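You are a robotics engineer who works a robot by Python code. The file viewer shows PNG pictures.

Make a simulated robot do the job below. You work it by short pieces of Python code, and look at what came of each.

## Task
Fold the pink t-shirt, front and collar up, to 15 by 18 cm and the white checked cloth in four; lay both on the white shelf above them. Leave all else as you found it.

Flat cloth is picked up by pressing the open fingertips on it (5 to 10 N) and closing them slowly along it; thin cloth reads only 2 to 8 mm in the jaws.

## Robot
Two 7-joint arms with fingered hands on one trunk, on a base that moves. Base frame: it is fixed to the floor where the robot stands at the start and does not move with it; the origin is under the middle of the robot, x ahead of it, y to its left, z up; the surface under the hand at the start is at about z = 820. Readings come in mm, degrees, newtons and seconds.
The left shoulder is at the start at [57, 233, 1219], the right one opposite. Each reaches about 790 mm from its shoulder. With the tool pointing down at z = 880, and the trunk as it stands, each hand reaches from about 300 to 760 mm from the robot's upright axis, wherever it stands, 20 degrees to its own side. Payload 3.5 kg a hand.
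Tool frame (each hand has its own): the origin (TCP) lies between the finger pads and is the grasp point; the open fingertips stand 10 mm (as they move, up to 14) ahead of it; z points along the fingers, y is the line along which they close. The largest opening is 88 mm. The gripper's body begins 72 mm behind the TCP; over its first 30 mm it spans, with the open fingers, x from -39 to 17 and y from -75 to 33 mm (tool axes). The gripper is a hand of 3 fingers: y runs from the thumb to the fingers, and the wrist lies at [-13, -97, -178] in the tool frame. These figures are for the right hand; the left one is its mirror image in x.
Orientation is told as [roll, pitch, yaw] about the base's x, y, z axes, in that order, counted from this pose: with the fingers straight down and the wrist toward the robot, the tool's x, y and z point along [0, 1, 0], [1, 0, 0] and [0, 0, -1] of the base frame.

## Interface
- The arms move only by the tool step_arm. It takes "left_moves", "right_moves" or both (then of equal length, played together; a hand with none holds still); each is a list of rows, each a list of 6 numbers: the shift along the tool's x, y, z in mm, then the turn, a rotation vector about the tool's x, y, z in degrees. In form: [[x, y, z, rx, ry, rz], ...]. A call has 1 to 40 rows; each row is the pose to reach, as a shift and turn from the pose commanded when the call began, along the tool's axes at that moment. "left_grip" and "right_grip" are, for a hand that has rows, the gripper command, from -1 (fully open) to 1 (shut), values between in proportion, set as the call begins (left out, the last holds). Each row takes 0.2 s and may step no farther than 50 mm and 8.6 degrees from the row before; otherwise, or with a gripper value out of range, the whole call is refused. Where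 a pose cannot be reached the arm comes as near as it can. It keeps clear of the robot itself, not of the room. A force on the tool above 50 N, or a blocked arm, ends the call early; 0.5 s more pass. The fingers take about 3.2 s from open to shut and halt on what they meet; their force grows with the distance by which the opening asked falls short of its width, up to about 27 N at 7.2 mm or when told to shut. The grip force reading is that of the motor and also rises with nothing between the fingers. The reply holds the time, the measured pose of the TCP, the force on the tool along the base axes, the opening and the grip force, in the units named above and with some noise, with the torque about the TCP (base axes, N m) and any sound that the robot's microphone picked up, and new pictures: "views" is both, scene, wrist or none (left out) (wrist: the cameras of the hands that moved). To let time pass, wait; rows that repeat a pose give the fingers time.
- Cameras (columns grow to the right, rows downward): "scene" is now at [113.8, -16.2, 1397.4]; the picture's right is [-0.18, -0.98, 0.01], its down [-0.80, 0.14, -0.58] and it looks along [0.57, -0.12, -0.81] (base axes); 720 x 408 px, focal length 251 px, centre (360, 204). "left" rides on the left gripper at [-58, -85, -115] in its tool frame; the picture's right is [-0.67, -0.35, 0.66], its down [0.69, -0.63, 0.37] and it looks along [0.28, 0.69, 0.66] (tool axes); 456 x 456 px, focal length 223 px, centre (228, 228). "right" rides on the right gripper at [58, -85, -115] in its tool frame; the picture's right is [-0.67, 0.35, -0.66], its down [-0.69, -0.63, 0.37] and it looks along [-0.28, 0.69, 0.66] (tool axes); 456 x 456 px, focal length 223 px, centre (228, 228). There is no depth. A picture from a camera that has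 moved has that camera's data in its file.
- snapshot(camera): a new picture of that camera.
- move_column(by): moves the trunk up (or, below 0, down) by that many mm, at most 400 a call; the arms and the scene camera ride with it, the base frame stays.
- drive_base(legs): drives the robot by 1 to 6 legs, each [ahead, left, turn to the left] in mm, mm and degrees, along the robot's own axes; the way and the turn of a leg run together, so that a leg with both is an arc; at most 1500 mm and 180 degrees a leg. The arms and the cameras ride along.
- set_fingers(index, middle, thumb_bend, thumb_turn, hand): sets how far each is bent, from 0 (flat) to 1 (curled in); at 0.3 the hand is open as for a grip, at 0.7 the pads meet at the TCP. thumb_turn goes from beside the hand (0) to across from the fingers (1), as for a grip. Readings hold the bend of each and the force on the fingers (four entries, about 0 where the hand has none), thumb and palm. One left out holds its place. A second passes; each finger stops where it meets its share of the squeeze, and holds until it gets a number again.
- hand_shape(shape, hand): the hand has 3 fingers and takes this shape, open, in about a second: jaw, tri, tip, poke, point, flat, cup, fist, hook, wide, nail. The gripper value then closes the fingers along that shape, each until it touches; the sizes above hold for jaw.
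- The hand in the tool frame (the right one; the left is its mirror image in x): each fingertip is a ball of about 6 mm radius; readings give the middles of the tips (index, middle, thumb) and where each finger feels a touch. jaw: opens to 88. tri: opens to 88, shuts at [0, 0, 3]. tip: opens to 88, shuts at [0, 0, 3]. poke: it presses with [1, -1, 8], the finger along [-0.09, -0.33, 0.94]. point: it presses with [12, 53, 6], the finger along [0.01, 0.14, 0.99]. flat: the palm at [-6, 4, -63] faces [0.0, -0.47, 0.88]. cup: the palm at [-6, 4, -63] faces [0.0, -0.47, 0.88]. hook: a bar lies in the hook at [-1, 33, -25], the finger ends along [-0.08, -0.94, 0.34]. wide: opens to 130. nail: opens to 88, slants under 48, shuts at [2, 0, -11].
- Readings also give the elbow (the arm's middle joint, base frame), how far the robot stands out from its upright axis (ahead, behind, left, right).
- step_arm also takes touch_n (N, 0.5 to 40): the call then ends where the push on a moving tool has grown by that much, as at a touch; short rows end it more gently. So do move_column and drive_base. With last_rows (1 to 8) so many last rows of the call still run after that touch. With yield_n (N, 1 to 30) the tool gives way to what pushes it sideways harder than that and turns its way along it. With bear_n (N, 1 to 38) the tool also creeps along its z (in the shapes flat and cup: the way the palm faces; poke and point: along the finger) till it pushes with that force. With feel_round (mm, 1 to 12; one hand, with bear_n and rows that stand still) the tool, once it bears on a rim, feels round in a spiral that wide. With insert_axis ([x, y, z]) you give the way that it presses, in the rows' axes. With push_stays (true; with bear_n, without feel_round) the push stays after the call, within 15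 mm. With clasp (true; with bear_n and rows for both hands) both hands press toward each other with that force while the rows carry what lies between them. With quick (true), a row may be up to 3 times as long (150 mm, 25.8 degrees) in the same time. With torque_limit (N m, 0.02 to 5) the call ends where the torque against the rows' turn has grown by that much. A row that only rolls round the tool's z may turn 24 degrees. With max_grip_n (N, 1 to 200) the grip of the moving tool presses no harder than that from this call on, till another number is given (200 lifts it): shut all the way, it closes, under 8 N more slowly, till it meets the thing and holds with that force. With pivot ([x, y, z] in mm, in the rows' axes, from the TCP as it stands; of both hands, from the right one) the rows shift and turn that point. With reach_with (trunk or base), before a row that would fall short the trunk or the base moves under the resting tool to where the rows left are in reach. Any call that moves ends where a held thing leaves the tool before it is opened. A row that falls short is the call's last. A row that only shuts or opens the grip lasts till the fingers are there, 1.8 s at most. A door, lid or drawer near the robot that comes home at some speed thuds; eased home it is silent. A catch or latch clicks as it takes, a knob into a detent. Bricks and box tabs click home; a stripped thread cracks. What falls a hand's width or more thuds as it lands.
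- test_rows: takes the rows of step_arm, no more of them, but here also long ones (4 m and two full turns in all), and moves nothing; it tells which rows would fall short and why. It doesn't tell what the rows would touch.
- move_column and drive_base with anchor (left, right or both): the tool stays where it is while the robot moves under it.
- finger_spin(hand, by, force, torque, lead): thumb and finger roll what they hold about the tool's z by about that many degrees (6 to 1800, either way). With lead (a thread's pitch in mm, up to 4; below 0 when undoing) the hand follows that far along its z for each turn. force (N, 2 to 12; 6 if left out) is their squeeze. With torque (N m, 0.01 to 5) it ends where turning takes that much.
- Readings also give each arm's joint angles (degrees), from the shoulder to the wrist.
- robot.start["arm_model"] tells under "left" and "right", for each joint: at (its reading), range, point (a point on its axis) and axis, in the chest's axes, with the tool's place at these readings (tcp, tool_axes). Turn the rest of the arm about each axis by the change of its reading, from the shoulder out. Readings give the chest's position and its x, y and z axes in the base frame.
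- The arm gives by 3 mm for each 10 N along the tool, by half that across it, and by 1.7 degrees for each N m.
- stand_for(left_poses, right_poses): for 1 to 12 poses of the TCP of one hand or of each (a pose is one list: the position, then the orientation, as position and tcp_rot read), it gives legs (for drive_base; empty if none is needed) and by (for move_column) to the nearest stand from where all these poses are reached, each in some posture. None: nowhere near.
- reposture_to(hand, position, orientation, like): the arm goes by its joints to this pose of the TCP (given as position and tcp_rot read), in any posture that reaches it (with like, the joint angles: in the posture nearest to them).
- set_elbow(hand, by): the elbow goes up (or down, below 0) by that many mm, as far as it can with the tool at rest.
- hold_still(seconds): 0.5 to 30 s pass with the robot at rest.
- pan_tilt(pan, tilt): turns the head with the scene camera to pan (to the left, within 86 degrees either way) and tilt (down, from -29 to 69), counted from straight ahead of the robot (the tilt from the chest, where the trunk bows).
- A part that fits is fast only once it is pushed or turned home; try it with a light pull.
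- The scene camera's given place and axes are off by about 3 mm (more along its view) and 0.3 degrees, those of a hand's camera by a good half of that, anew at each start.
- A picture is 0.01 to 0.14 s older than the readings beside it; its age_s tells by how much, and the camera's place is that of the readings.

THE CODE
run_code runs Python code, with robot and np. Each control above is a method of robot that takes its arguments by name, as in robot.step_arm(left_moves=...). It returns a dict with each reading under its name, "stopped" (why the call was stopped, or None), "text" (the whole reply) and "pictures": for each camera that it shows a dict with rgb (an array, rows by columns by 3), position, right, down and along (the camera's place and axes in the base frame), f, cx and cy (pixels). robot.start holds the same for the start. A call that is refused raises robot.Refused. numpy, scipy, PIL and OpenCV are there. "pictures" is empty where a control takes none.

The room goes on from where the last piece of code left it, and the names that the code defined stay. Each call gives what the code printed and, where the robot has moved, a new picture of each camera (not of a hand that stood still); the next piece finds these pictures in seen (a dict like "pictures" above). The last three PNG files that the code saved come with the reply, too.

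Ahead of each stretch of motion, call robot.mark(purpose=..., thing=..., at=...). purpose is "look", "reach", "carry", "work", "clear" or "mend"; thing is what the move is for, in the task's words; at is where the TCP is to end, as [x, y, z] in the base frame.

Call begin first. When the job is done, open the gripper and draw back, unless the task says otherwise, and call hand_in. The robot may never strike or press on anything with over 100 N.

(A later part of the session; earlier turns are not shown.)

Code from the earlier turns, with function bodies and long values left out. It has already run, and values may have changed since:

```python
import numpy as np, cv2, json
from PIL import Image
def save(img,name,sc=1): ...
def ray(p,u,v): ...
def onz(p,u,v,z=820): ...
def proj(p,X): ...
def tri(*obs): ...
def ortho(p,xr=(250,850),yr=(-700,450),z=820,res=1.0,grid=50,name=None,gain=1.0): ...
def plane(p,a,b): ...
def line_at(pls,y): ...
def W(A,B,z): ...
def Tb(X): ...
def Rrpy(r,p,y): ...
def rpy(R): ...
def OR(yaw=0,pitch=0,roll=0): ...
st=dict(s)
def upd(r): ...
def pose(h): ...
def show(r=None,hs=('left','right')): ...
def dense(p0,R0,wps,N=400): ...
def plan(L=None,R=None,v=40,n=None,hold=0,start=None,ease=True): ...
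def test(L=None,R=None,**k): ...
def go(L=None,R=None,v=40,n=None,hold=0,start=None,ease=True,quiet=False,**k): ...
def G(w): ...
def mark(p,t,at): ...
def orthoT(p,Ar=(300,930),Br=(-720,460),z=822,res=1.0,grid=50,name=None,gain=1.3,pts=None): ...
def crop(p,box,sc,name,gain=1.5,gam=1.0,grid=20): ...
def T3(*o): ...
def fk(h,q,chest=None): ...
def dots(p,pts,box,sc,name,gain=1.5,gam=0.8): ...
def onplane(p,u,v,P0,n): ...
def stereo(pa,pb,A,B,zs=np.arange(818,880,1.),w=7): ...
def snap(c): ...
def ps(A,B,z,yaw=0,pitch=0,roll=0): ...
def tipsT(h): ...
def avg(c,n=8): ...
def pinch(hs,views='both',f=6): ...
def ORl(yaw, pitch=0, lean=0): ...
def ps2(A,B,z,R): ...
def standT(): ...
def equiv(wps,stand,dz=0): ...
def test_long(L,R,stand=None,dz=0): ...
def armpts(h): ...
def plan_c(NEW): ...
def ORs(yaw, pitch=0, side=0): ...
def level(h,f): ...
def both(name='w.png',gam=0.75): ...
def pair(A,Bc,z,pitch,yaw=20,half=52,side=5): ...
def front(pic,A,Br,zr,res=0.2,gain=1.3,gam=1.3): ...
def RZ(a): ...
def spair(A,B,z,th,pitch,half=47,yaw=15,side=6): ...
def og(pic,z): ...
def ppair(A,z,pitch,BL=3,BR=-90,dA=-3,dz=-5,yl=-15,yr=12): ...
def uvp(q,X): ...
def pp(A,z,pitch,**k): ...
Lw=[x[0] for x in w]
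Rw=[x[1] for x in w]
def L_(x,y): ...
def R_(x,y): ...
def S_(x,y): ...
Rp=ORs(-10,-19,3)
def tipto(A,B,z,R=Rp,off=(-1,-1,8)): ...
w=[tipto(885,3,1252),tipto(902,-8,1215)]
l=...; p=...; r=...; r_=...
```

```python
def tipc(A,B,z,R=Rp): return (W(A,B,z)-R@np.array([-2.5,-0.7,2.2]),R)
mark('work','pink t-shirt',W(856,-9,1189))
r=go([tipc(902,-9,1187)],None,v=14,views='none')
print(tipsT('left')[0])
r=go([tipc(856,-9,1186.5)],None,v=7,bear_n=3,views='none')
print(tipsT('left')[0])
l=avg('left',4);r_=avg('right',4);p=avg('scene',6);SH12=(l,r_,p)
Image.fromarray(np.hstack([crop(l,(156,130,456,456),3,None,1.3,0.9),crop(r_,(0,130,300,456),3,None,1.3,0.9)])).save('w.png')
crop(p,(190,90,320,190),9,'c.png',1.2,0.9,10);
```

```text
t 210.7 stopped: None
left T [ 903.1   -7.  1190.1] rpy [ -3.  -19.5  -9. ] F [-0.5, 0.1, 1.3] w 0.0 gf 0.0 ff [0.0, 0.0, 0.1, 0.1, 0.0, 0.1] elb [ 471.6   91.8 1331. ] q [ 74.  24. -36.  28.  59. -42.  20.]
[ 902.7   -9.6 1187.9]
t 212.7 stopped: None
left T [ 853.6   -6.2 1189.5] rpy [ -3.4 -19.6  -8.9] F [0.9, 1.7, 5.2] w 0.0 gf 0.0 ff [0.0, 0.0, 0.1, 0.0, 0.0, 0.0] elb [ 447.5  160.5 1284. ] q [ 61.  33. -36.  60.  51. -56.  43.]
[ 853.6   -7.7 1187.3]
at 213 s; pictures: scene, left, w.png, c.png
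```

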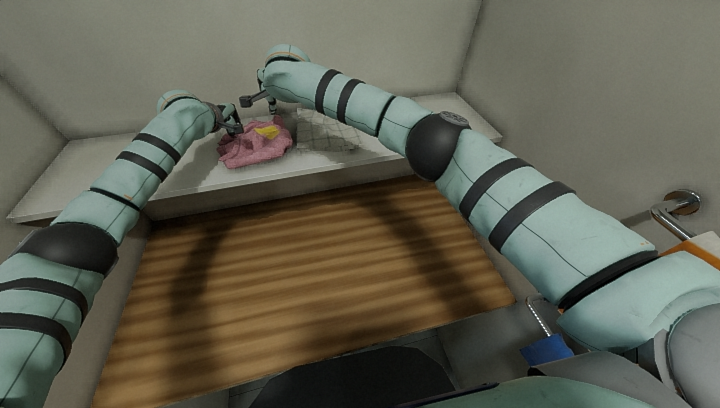

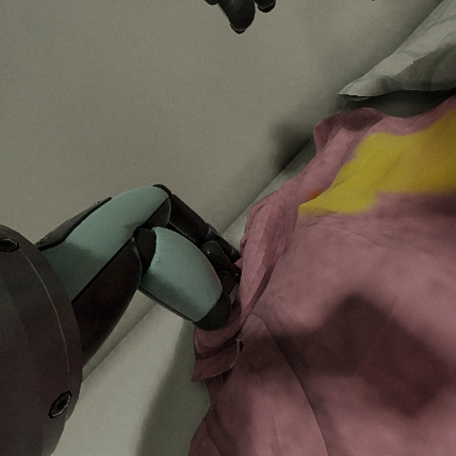

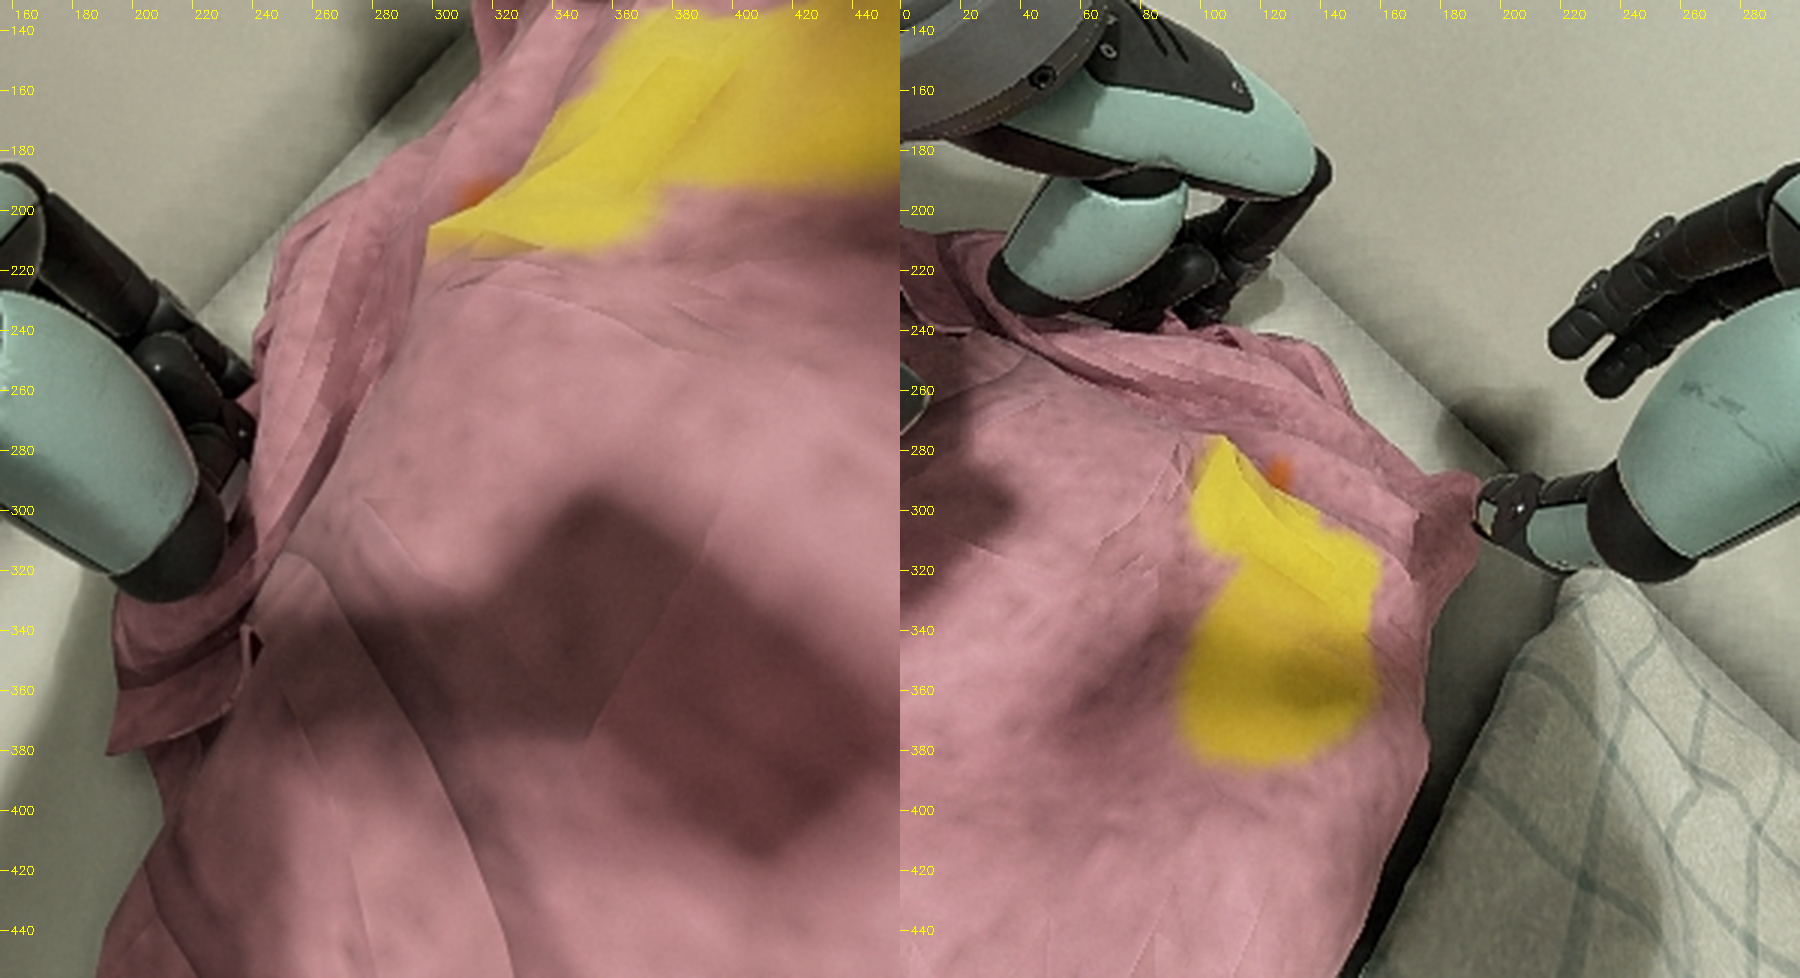

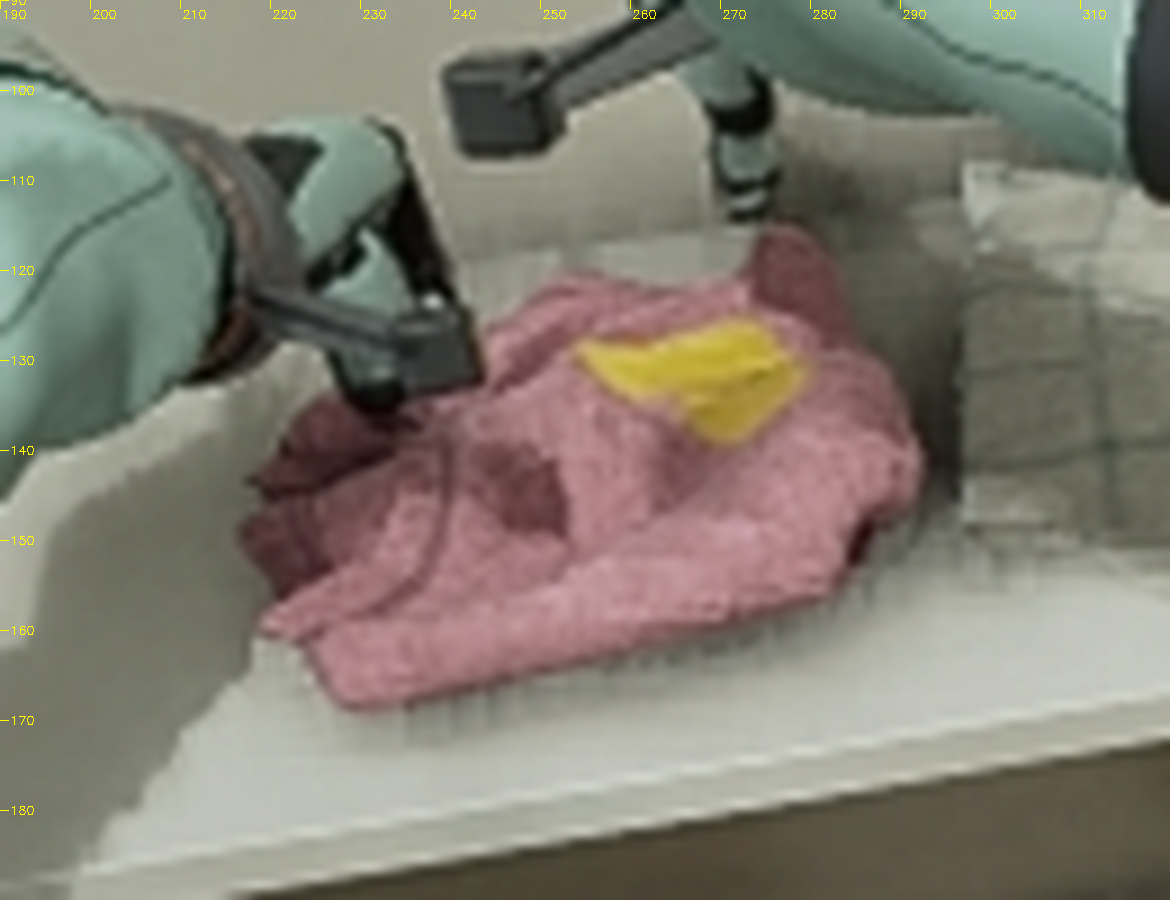

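```python
mark('clear','pink t-shirt',W(840,30,1280))
w=[tipc(856,-8,1205),tipc(858,-4,1240),tipc(835,35,1285,ORs(-15,-22,5))]
r=go(w,None,v=18,views='none')
l=avg('left',4);r_=avg('right',4);p=avg('scene',6);SH13=(l,r_,p)
Image.fromarray(np.hstack([crop(l,(156,130,456,456),3,None,1.3,0.9),crop(r_,(0,130,300,456),3,None,1.3,0.9)])).save('w.png')
crop(p,(190,90,320,190),9,'c.png',1.2,0.9,10);
a=[orthoT(q,(660,940),(-180,90),z=1197,res=0.45,gain=1.3,grid=20) for q in(l,r_,p)]
Image.fromarray(np.hstack(a)).save('o.png')
```

```text
t 215.4 stopped: None
left T [ 837.6   37.4 1285.7] rpy [ -5.2 -22.9 -12.8] F [0.0, 0.5, 3.0] w 0.0 gf 0.1 ff [0.0, 0.0, 0.1, 0.0, 0.1, 0.0] elb [ 439.   207.8 1314. ] q [ 62.  43. -29.  70.  66. -63.  36.]
at 215 s; pictures: scene, left, w.png, c.png, o.png
```

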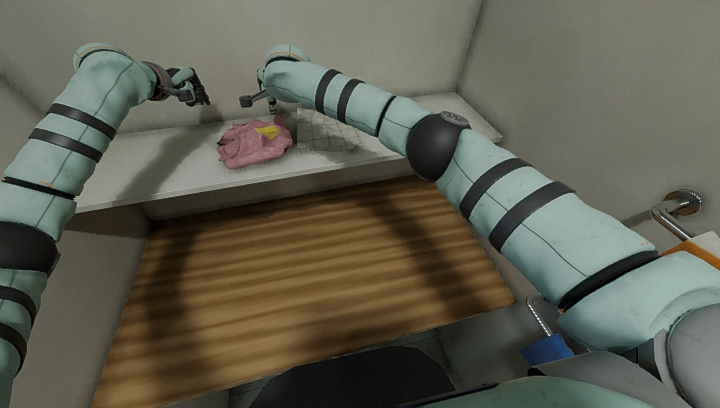

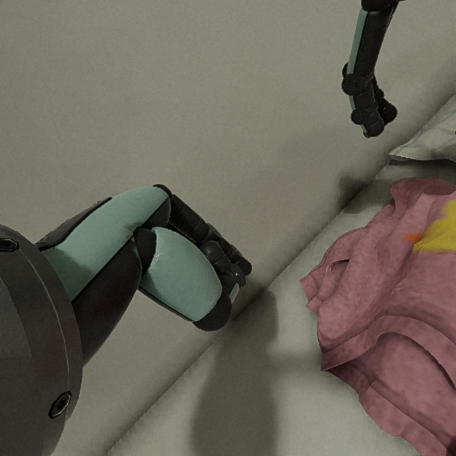

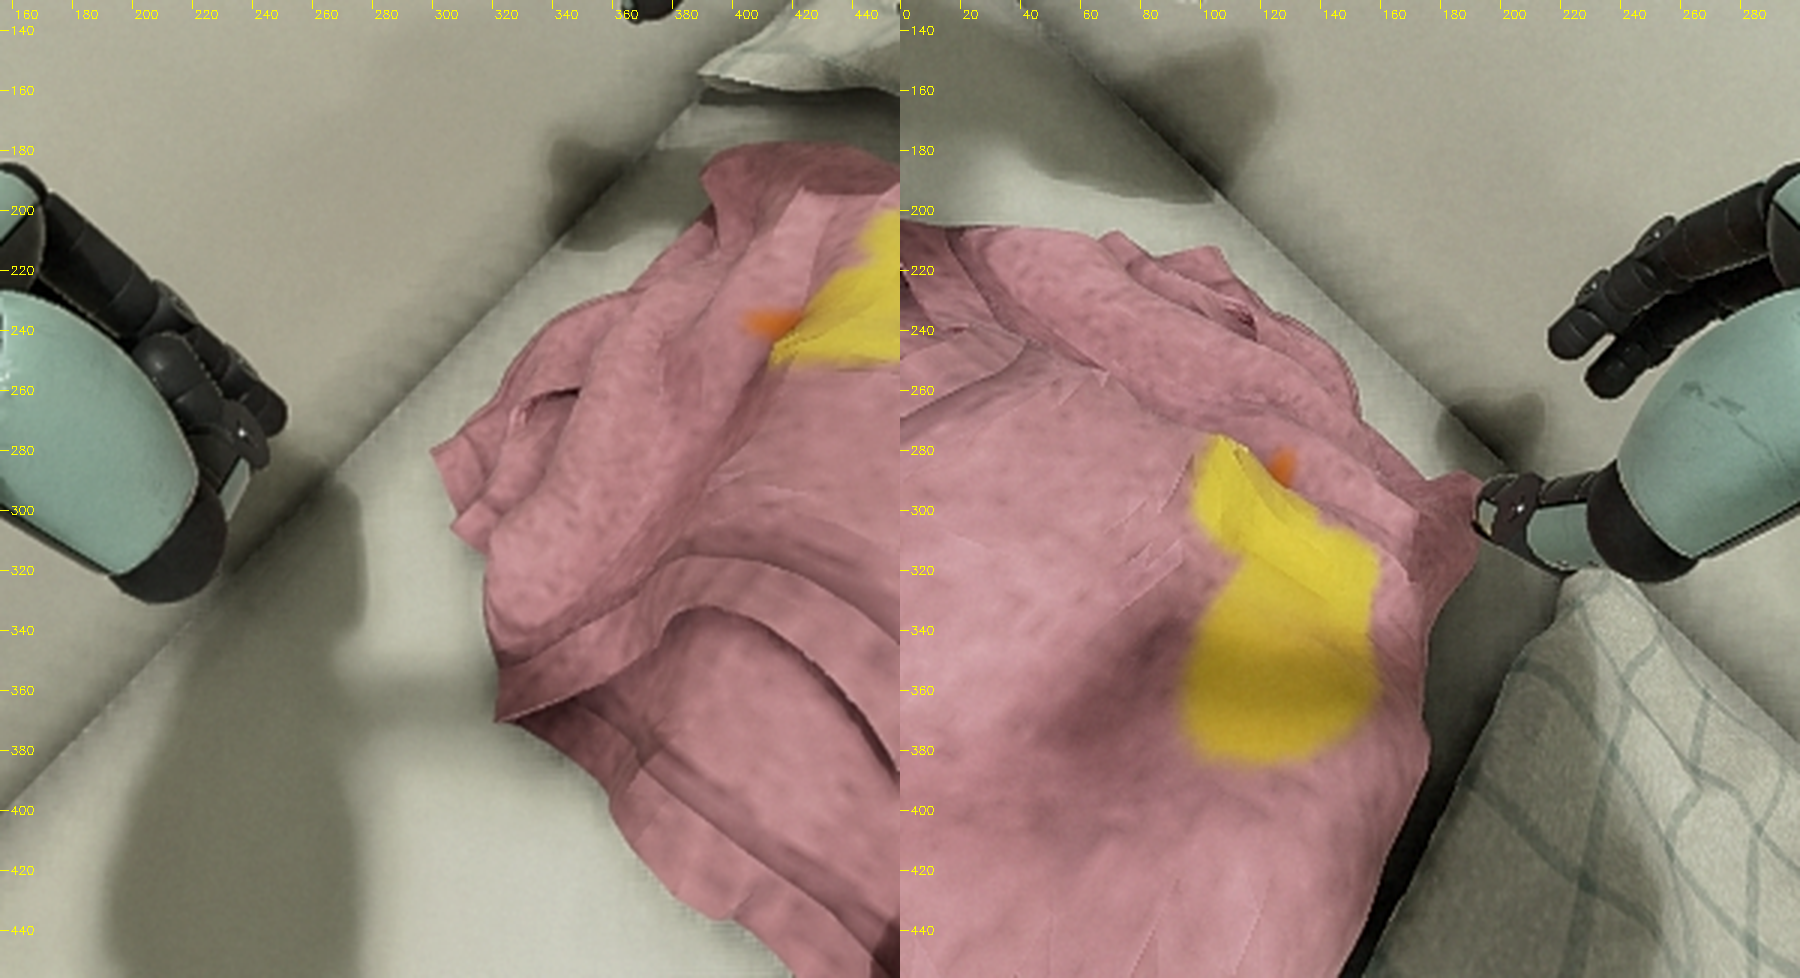

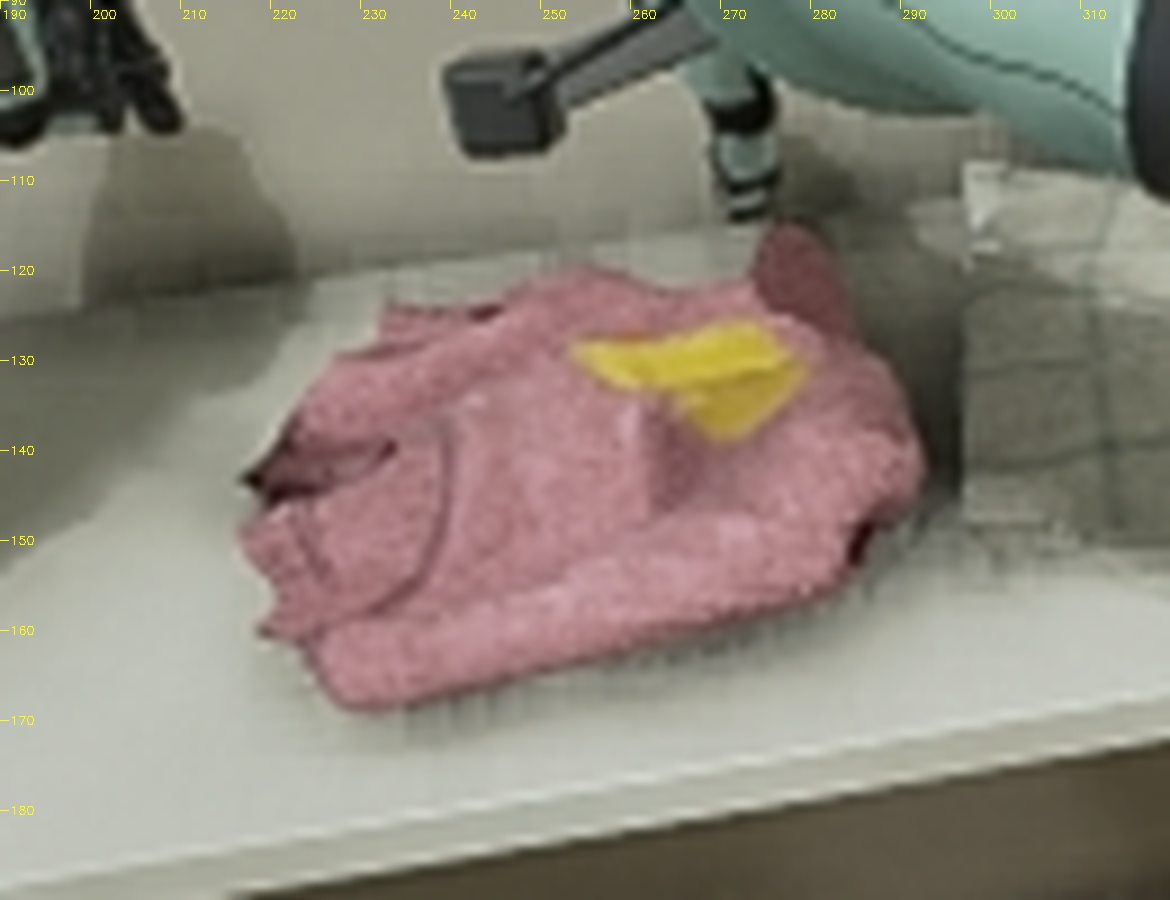

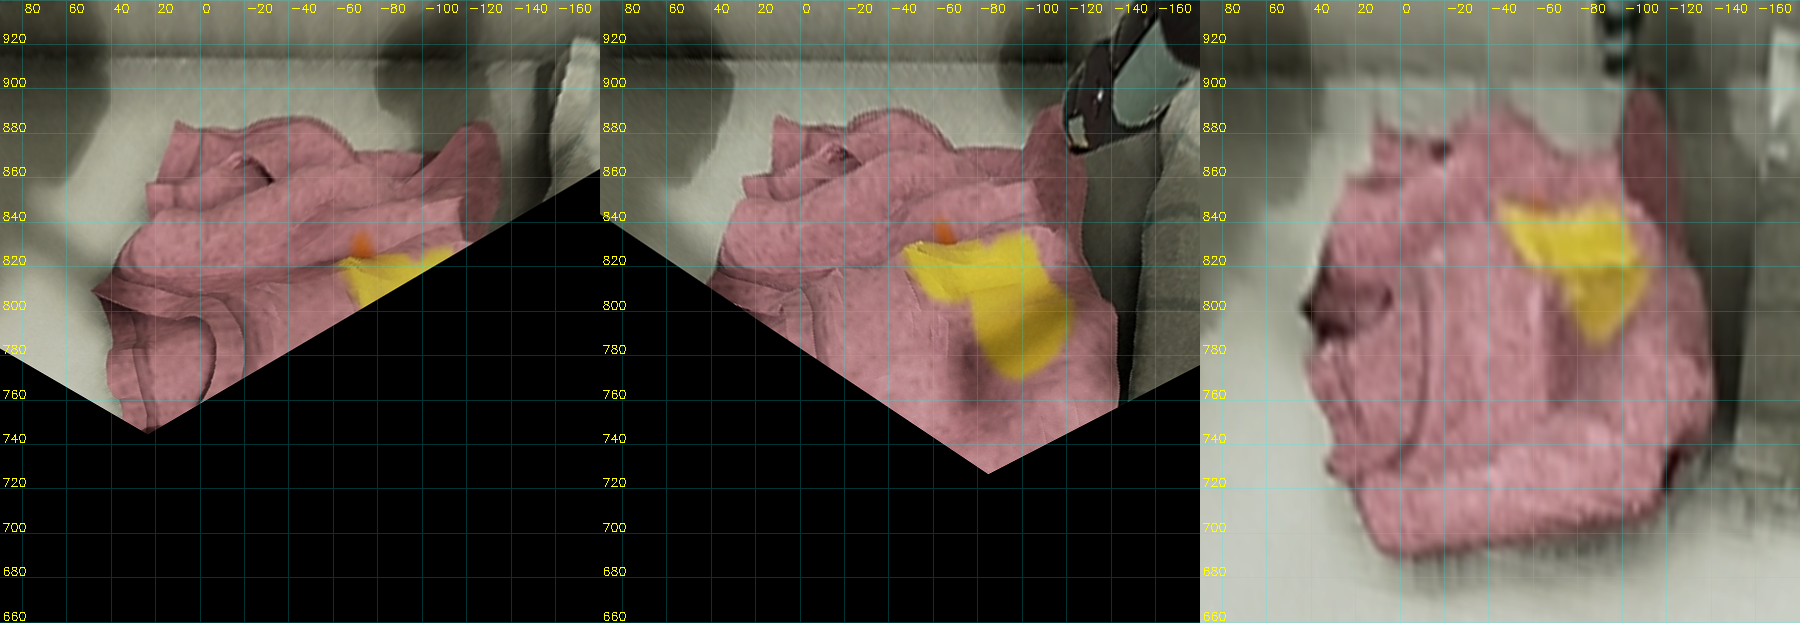

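```python
mark('mend','pink t-shirt',W(860,-15,1215))
r=upd(robot.hand_shape(shape='flat',hand='right'))
r=upd(robot.hand_shape(shape='hook',hand='left'))
print(st['left_fingertips'],st['right_fingertips']);show(r)
l=snap('left');r_=snap('right')
Image.fromarray(np.hstack([crop(l,(100,100,456,456),2.5,None,1.3,0.9),crop(r_,(0,0,356,356),2.5,None,1.3,0.9)])).save('w.png')
```

```text
[[-7.1, 29.8, -13.5], [9.1, 33.6, -7.1], [-40.9, 42.2, -35.4]] [[10.0, 80.9, -21.1], [-9.1, 88.7, -15.2], [34.8, 47.0, -38.6]]
t 217.9 stopped: None
left T [ 837.6   37.3 1285.7] rpy [ -5.2 -22.9 -12.7] F [0.0, 0.5, 3.0] w 40.0 gf 0.0 ff [0.1, 0.1, 0.0, 0.0, 0.0, 0.0] elb [ 439.   207.8 1314. ] q [ 62.  43. -29.  70.  66. -63.  36.]
right T [ 817.5 -104.4 1277.7] rpy [  6.6 -25.3   9.5] F [-1.5, -1.1, -1.1] w 80.5 gf 0.0 ff [0.0, 0.1, 0.0, 0.1, 0.0, 0.0] elb [ 437.9 -348.  1369. ] q [ 87.   9. -57.  44.  49. -53.  65.]
at 218 s; pictures: scene, right, left, w.png
```

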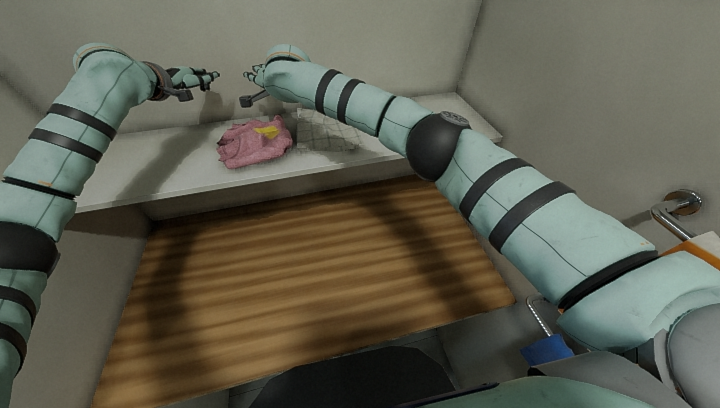

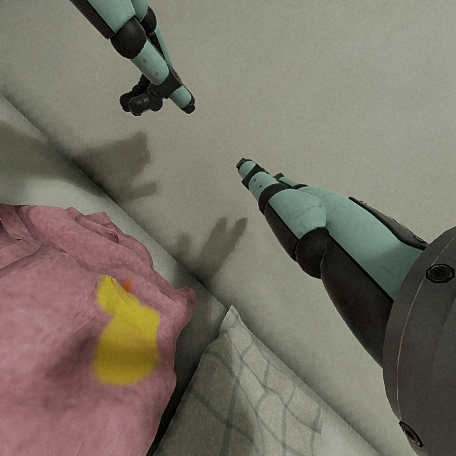

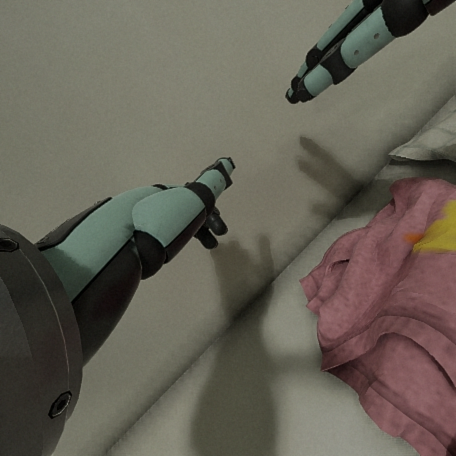

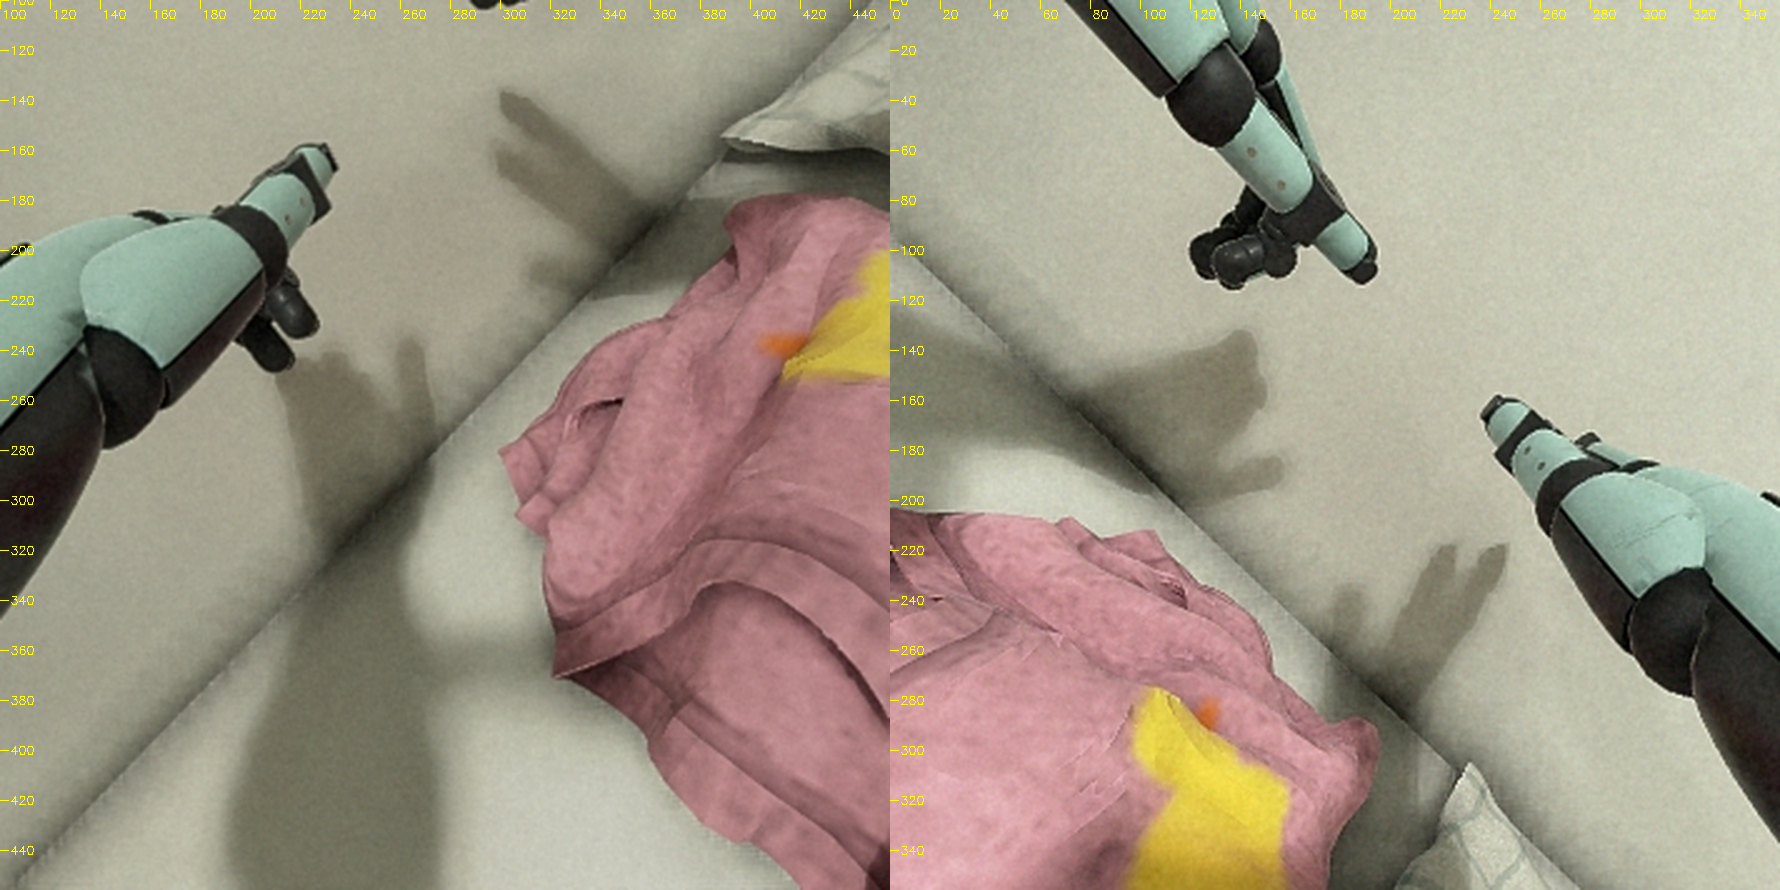

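```python
l,r_,p=SH13
def L_(x,y): return (l,156+x/3,130+y/3)
def R_(x,y): return (r_,(x-900)/3,130+y/3)
def S_(x,y): return (p,190+x/9,90+y/9)
for nm,o in dict(corner=(L_(430,452),R_(1217,246),S_(385,303)),pleatL=(L_(451,527),R_(1117,231),S_(335,355)),pleatR=(L_(580,390),R_(1257,330)),stitch=(L_(468,425),R_(1232,277)),
   bulge=(L_(560,315),R_(1330,350),S_(585,265)),junction=(L_(635,290),R_(1362,420)),tip=(L_(495,721),S_(240,480)),head=(L_(770,358),R_(1220,435),S_(572,343))).items(): print(nm,*T3(*o))
hk=np.array([9.1,33.6,-7.1]);fl=np.array([-9.1,88.7,-16.0])
Rh=ORs(-8,-22,-4);Rf=OR(55,-19)
def hook(A,B,z,R=Rh): return (W(A,B,z)-R@hk,R)
def flat(A,B,z,R=Rf): return (W(A,B,z)-R@fl,R)
for nm,(P_,R__),pts in[('L',hook(830,0,1187),[[-7.1,29.8,-13.5],[-41,42,-35],[-58,-85,-115],[13,-97,-178],[0,62,-25]]),('R',flat(732,-25,1192),[[10,81,-21],[35,47,-39],[58,-85,-115],[-13,-97,-178],[-6,4,-63]])]:
    print(nm,np.round(Tb(P_+np.array(pts)@R__.T)))
print(test_long([hook(876,0,1225),hook(876,0,1187),hook(828,0,1187)],[flat(732,-25,1240),flat(732,-25,1192),flat(732,-25,1192)]))
```

```text
corner [ 886.9   11.3 1196.7] [0.9, 1.4, 0.8]
pleatL [ 855.9   23.7 1199.4] [0.7, 0.8, 0.5]
pleatR [ 848.1  -29.5 1211.9] [2.8, 2.8]
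stitch [ 878.8   -3.6 1199.2] [0.0, 0.0]
bulge [ 874.3  -48.3 1207.6] [0.1, 2.4, 2.3]
junction [ 868.8  -69.7 1199.3] [0.9, 0.9]
tip [ 815.    50.4 1188.1] [0.2, 0.2]
head [ 806.3  -52.  1221.1] [0.7, 0.3, 0.8]
L [[ 822.  -15. 1190.]
 [ 820.  -51. 1213.]
 [ 672.  -49. 1239.]
 [ 647.   22. 1298.]
 [ 848.  -14. 1213.]]
R [[ 711.  -21. 1194.]
 [ 669.  -38. 1200.]
 [ 564. -147. 1229.]
 [ 604. -214. 1285.]
 [ 675. -101. 1209.]]
every row is in reach
at 218 s; pictures: scene
```

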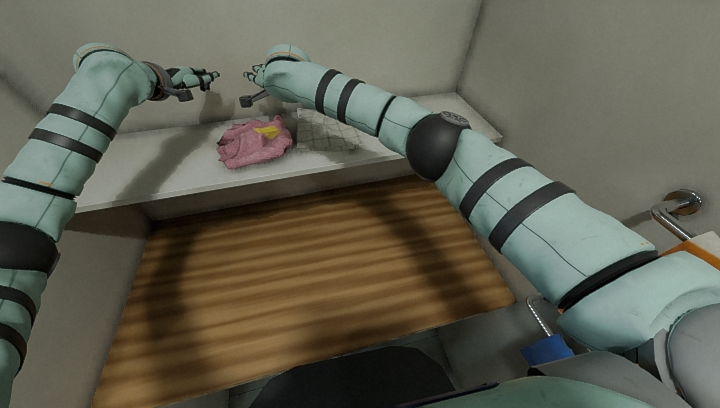

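```python
Rh=ORs(-20,-19,3)
def hook(A,B,z,R=None):
    R=Rh if R is None else R
    return (W(A,B,z)-R@hk,R)
Lw=[hook(872,34,1300,ORs(-16,-22,5)),hook(873,22,1275),hook(874,6,1240),hook(874,2,1215)]
Rw=[flat(815,-110,1295,OR(25,-22)),flat(742,-75,1245,OR(48,-19)),flat(730,-38,1220),flat(730,-32,1193)]
r=test(Lw,Rw,v=28)
if 'every row' in r['text']:
    mark('reach','pink t-shirt',Lw[-1][0])
    r=go(Lw,Rw,v=28,views='none')
    for h in('left','right'): print(h,tipsT(h))
    l=avg('left',4);r_=avg('right',4);p=avg('scene',6);SH14=(l,r_,p)
    Image.fromarray(np.hstack([crop(l,(100,100,456,456),2.5,None,1.3,0.9),crop(r_,(0,0,356,356),2.5,None,1.3,0.9)])).save('w.png')
    crop(p,(180,80,350,210),7,'c.png',1.2,0.9,10);
```

```text
every row is in reach
left fingertips at the last pose, as now bent (base frame): [[857.0, -110.0, 1221.0], [868.0, -99.0, 1215.0], [845.0, -141.0, 1248.0]]
right fingertips at the last pose, as now bent (base frame): [[701.0, -109.0, 1195.0], [721.0, -115.0, 1193.0], [658.0, -122.0, 1201.0]]
t 221.4 stopped: None
left T [ 843.     2.2 1197.2] rpy [ -2.8 -20.2 -19.4] F [-0.6, 1.2, 0.2] w 40.0 gf 0.0 ff [0.1, 0.0, 0.0, 0.0, 0.0, 0.0] elb [ 440.4  178.8 1282. ] q [ 59.  36. -32.  62.  64. -54.  24.]
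right T [ 677.7  -91.1 1149.5] rpy [  0.  -19.   54.9] F [-0.6, -0.1, -0.6] w 80.5 gf 0.1 ff [0.0, 0.0, 0.0, 0.0, 0.1, 0.0] elb [ 422.3 -448.4 1296. ] q [ 70.  24. -65.  76.  78. -40.  15.]
left [[ 861.   -10.5 1219.9]
 [ 870.9    2.4 1215.3]
 [ 852.7  -44.  1245.5]]
right [[ 710.5  -28.9 1196.1]
 [ 730.5  -31.8 1192.7]
 [ 667.5  -45.  1201.3]]
at 222 s; pictures: scene, right, left, w.png, c.png
```

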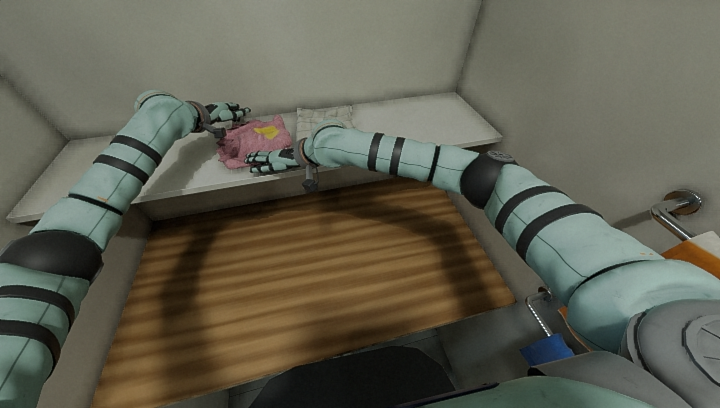

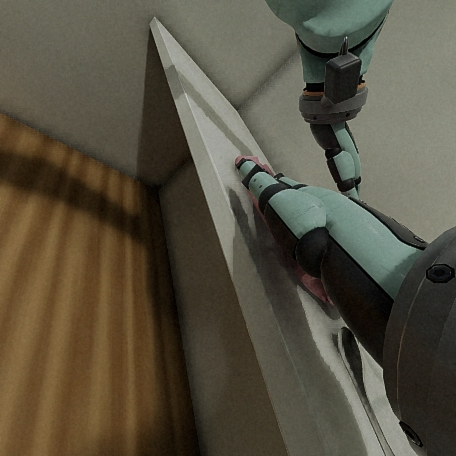

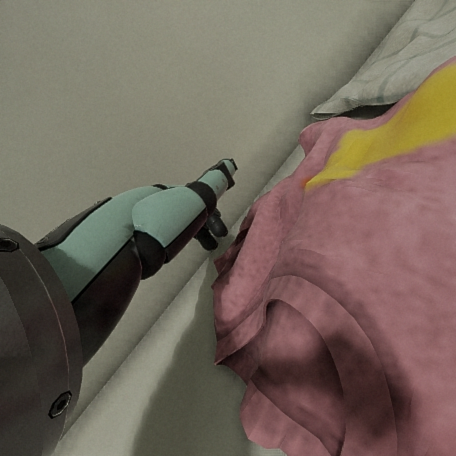

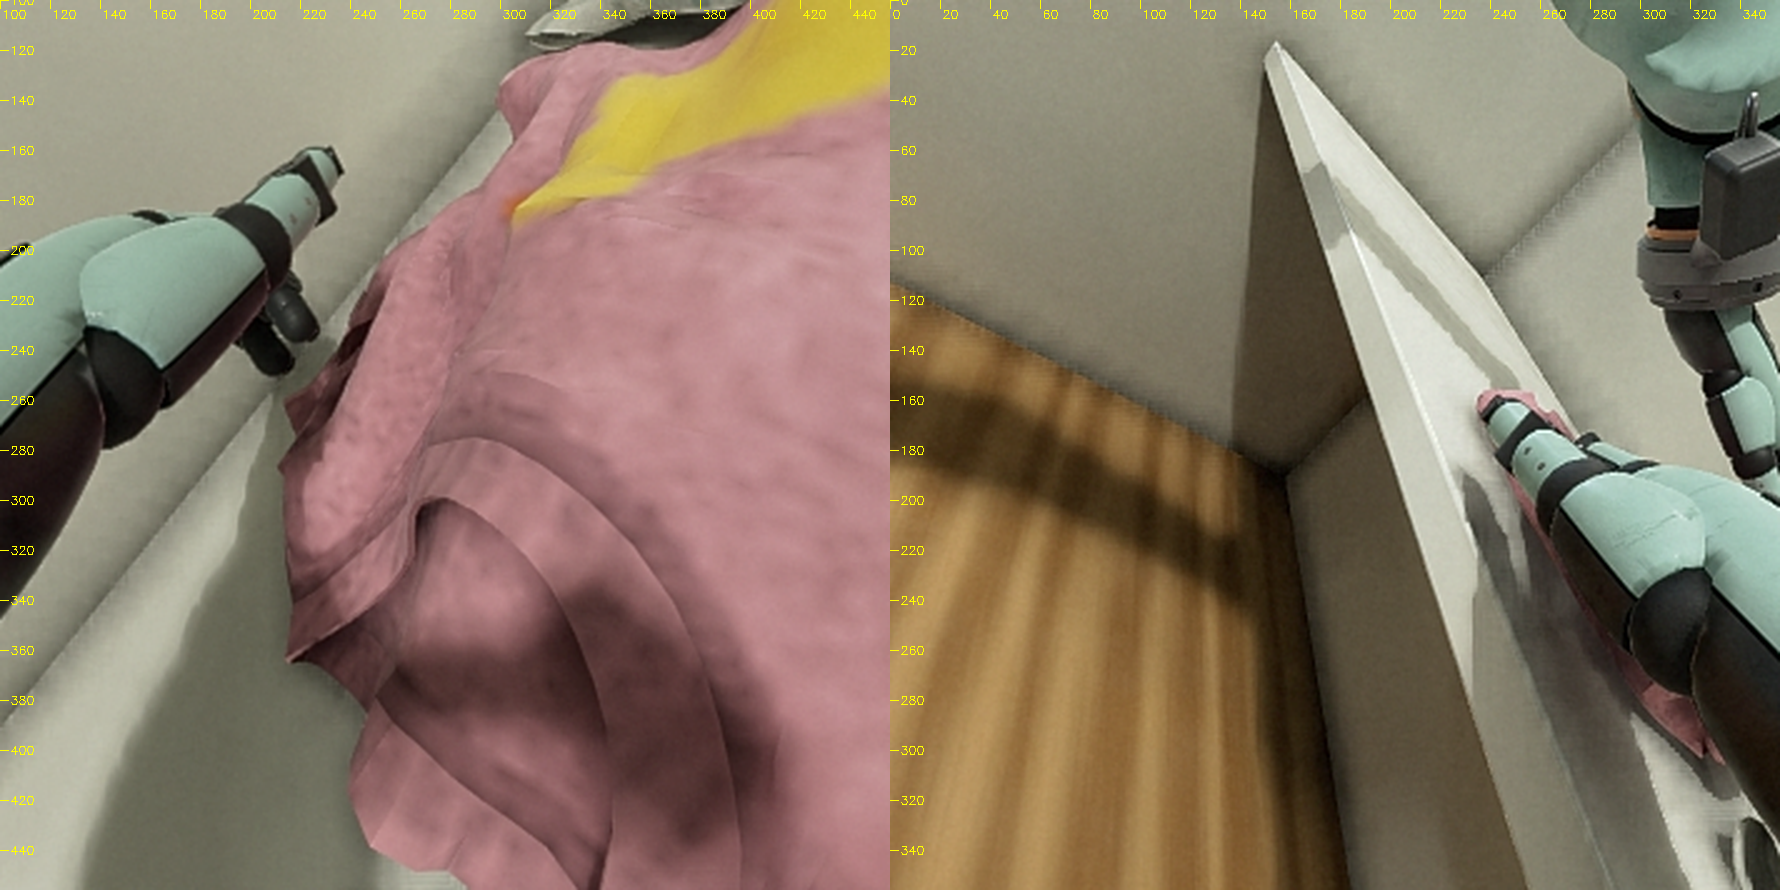

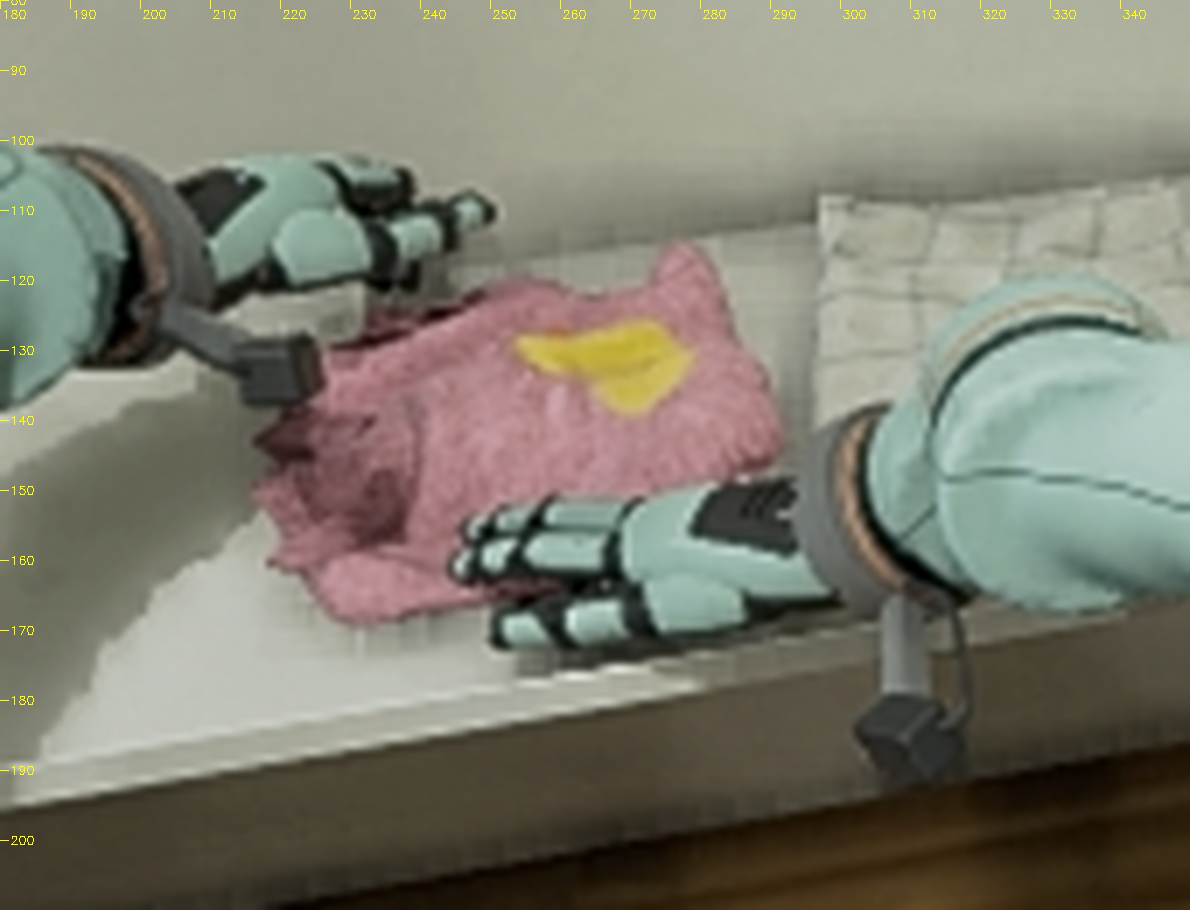

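```python
hk=np.array(st['left_fingertips'][1]);print(hk)
mark('work','pink t-shirt',hook(826,2,1187)[0])
r=go([hook(875,2,1187)],[flat(730,-32,1190)],v=14,views='none')
for h in('left','right'): print(h,tipsT(h))
r=go([hook(828,2,1186)],None,v=7,bear_n=3,views='none')
print(tipsT('left'))
l=avg('left',4);p=avg('scene',6);SH15=(l,None,p)
crop(l,(100,60,456,456),2.5,'w.png',1.3,0.9)
crop(p,(180,80,350,210),7,'c.png',1.2,0.9,10);
```

```text
[ 9.  30.9 -8.4]
t 222.8 stopped: None
left T [ 847.1    2.  1170. ] rpy [ -2.9 -20.3 -18.9] F [-0.1, 1.6, 2.9] w 40.0 gf 0.0 ff [0.0, 0.0, 0.0, 0.0, 0.0, 0.0] elb [ 439.2  171.6 1272. ] q [ 58.  34. -32.  59.  62. -50.  22.]
right T [ 677.4  -90.7 1146.2] rpy [  0.  -19.1  54.9] F [-0.6, -0.4, -0.2] w 80.5 gf 0.0 ff [0.0, 0.0, 0.1, 0.0, 0.1, 0.0] elb [ 421.2 -447.6 1294. ] q [ 69.  23. -65.  75.  78. -39.  15.]
left [[ 865.1  -10.5 1192.8]
 [ 875.5    1.9 1188.4]
 [ 857.   -44.  1218.4]]
right [[ 710.2  -28.5 1192.9]
 [ 729.2  -32.  1191.9]
 [ 667.2  -44.7 1198.1]]
t 224.9 stopped: None
left T [ 800.9    0.1 1169.3] rpy [ -3.2 -20.5 -18.8] F [3.2, -0.6, 9.9] w 40.0 gf 0.0 ff [0.1, 0.0, 0.0, 0.1, 0.0, 0.0] elb [ 414.1  206.  1248. ] q [ 50.  39. -31.  77.  58. -56.  34.]
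[[ 818.9  -12.3 1192.2]
 [ 830.3    0.2 1187.5]
 [ 810.8  -45.6 1218. ]]
at 225 s; pictures: scene, right, left, w.png, c.png
```

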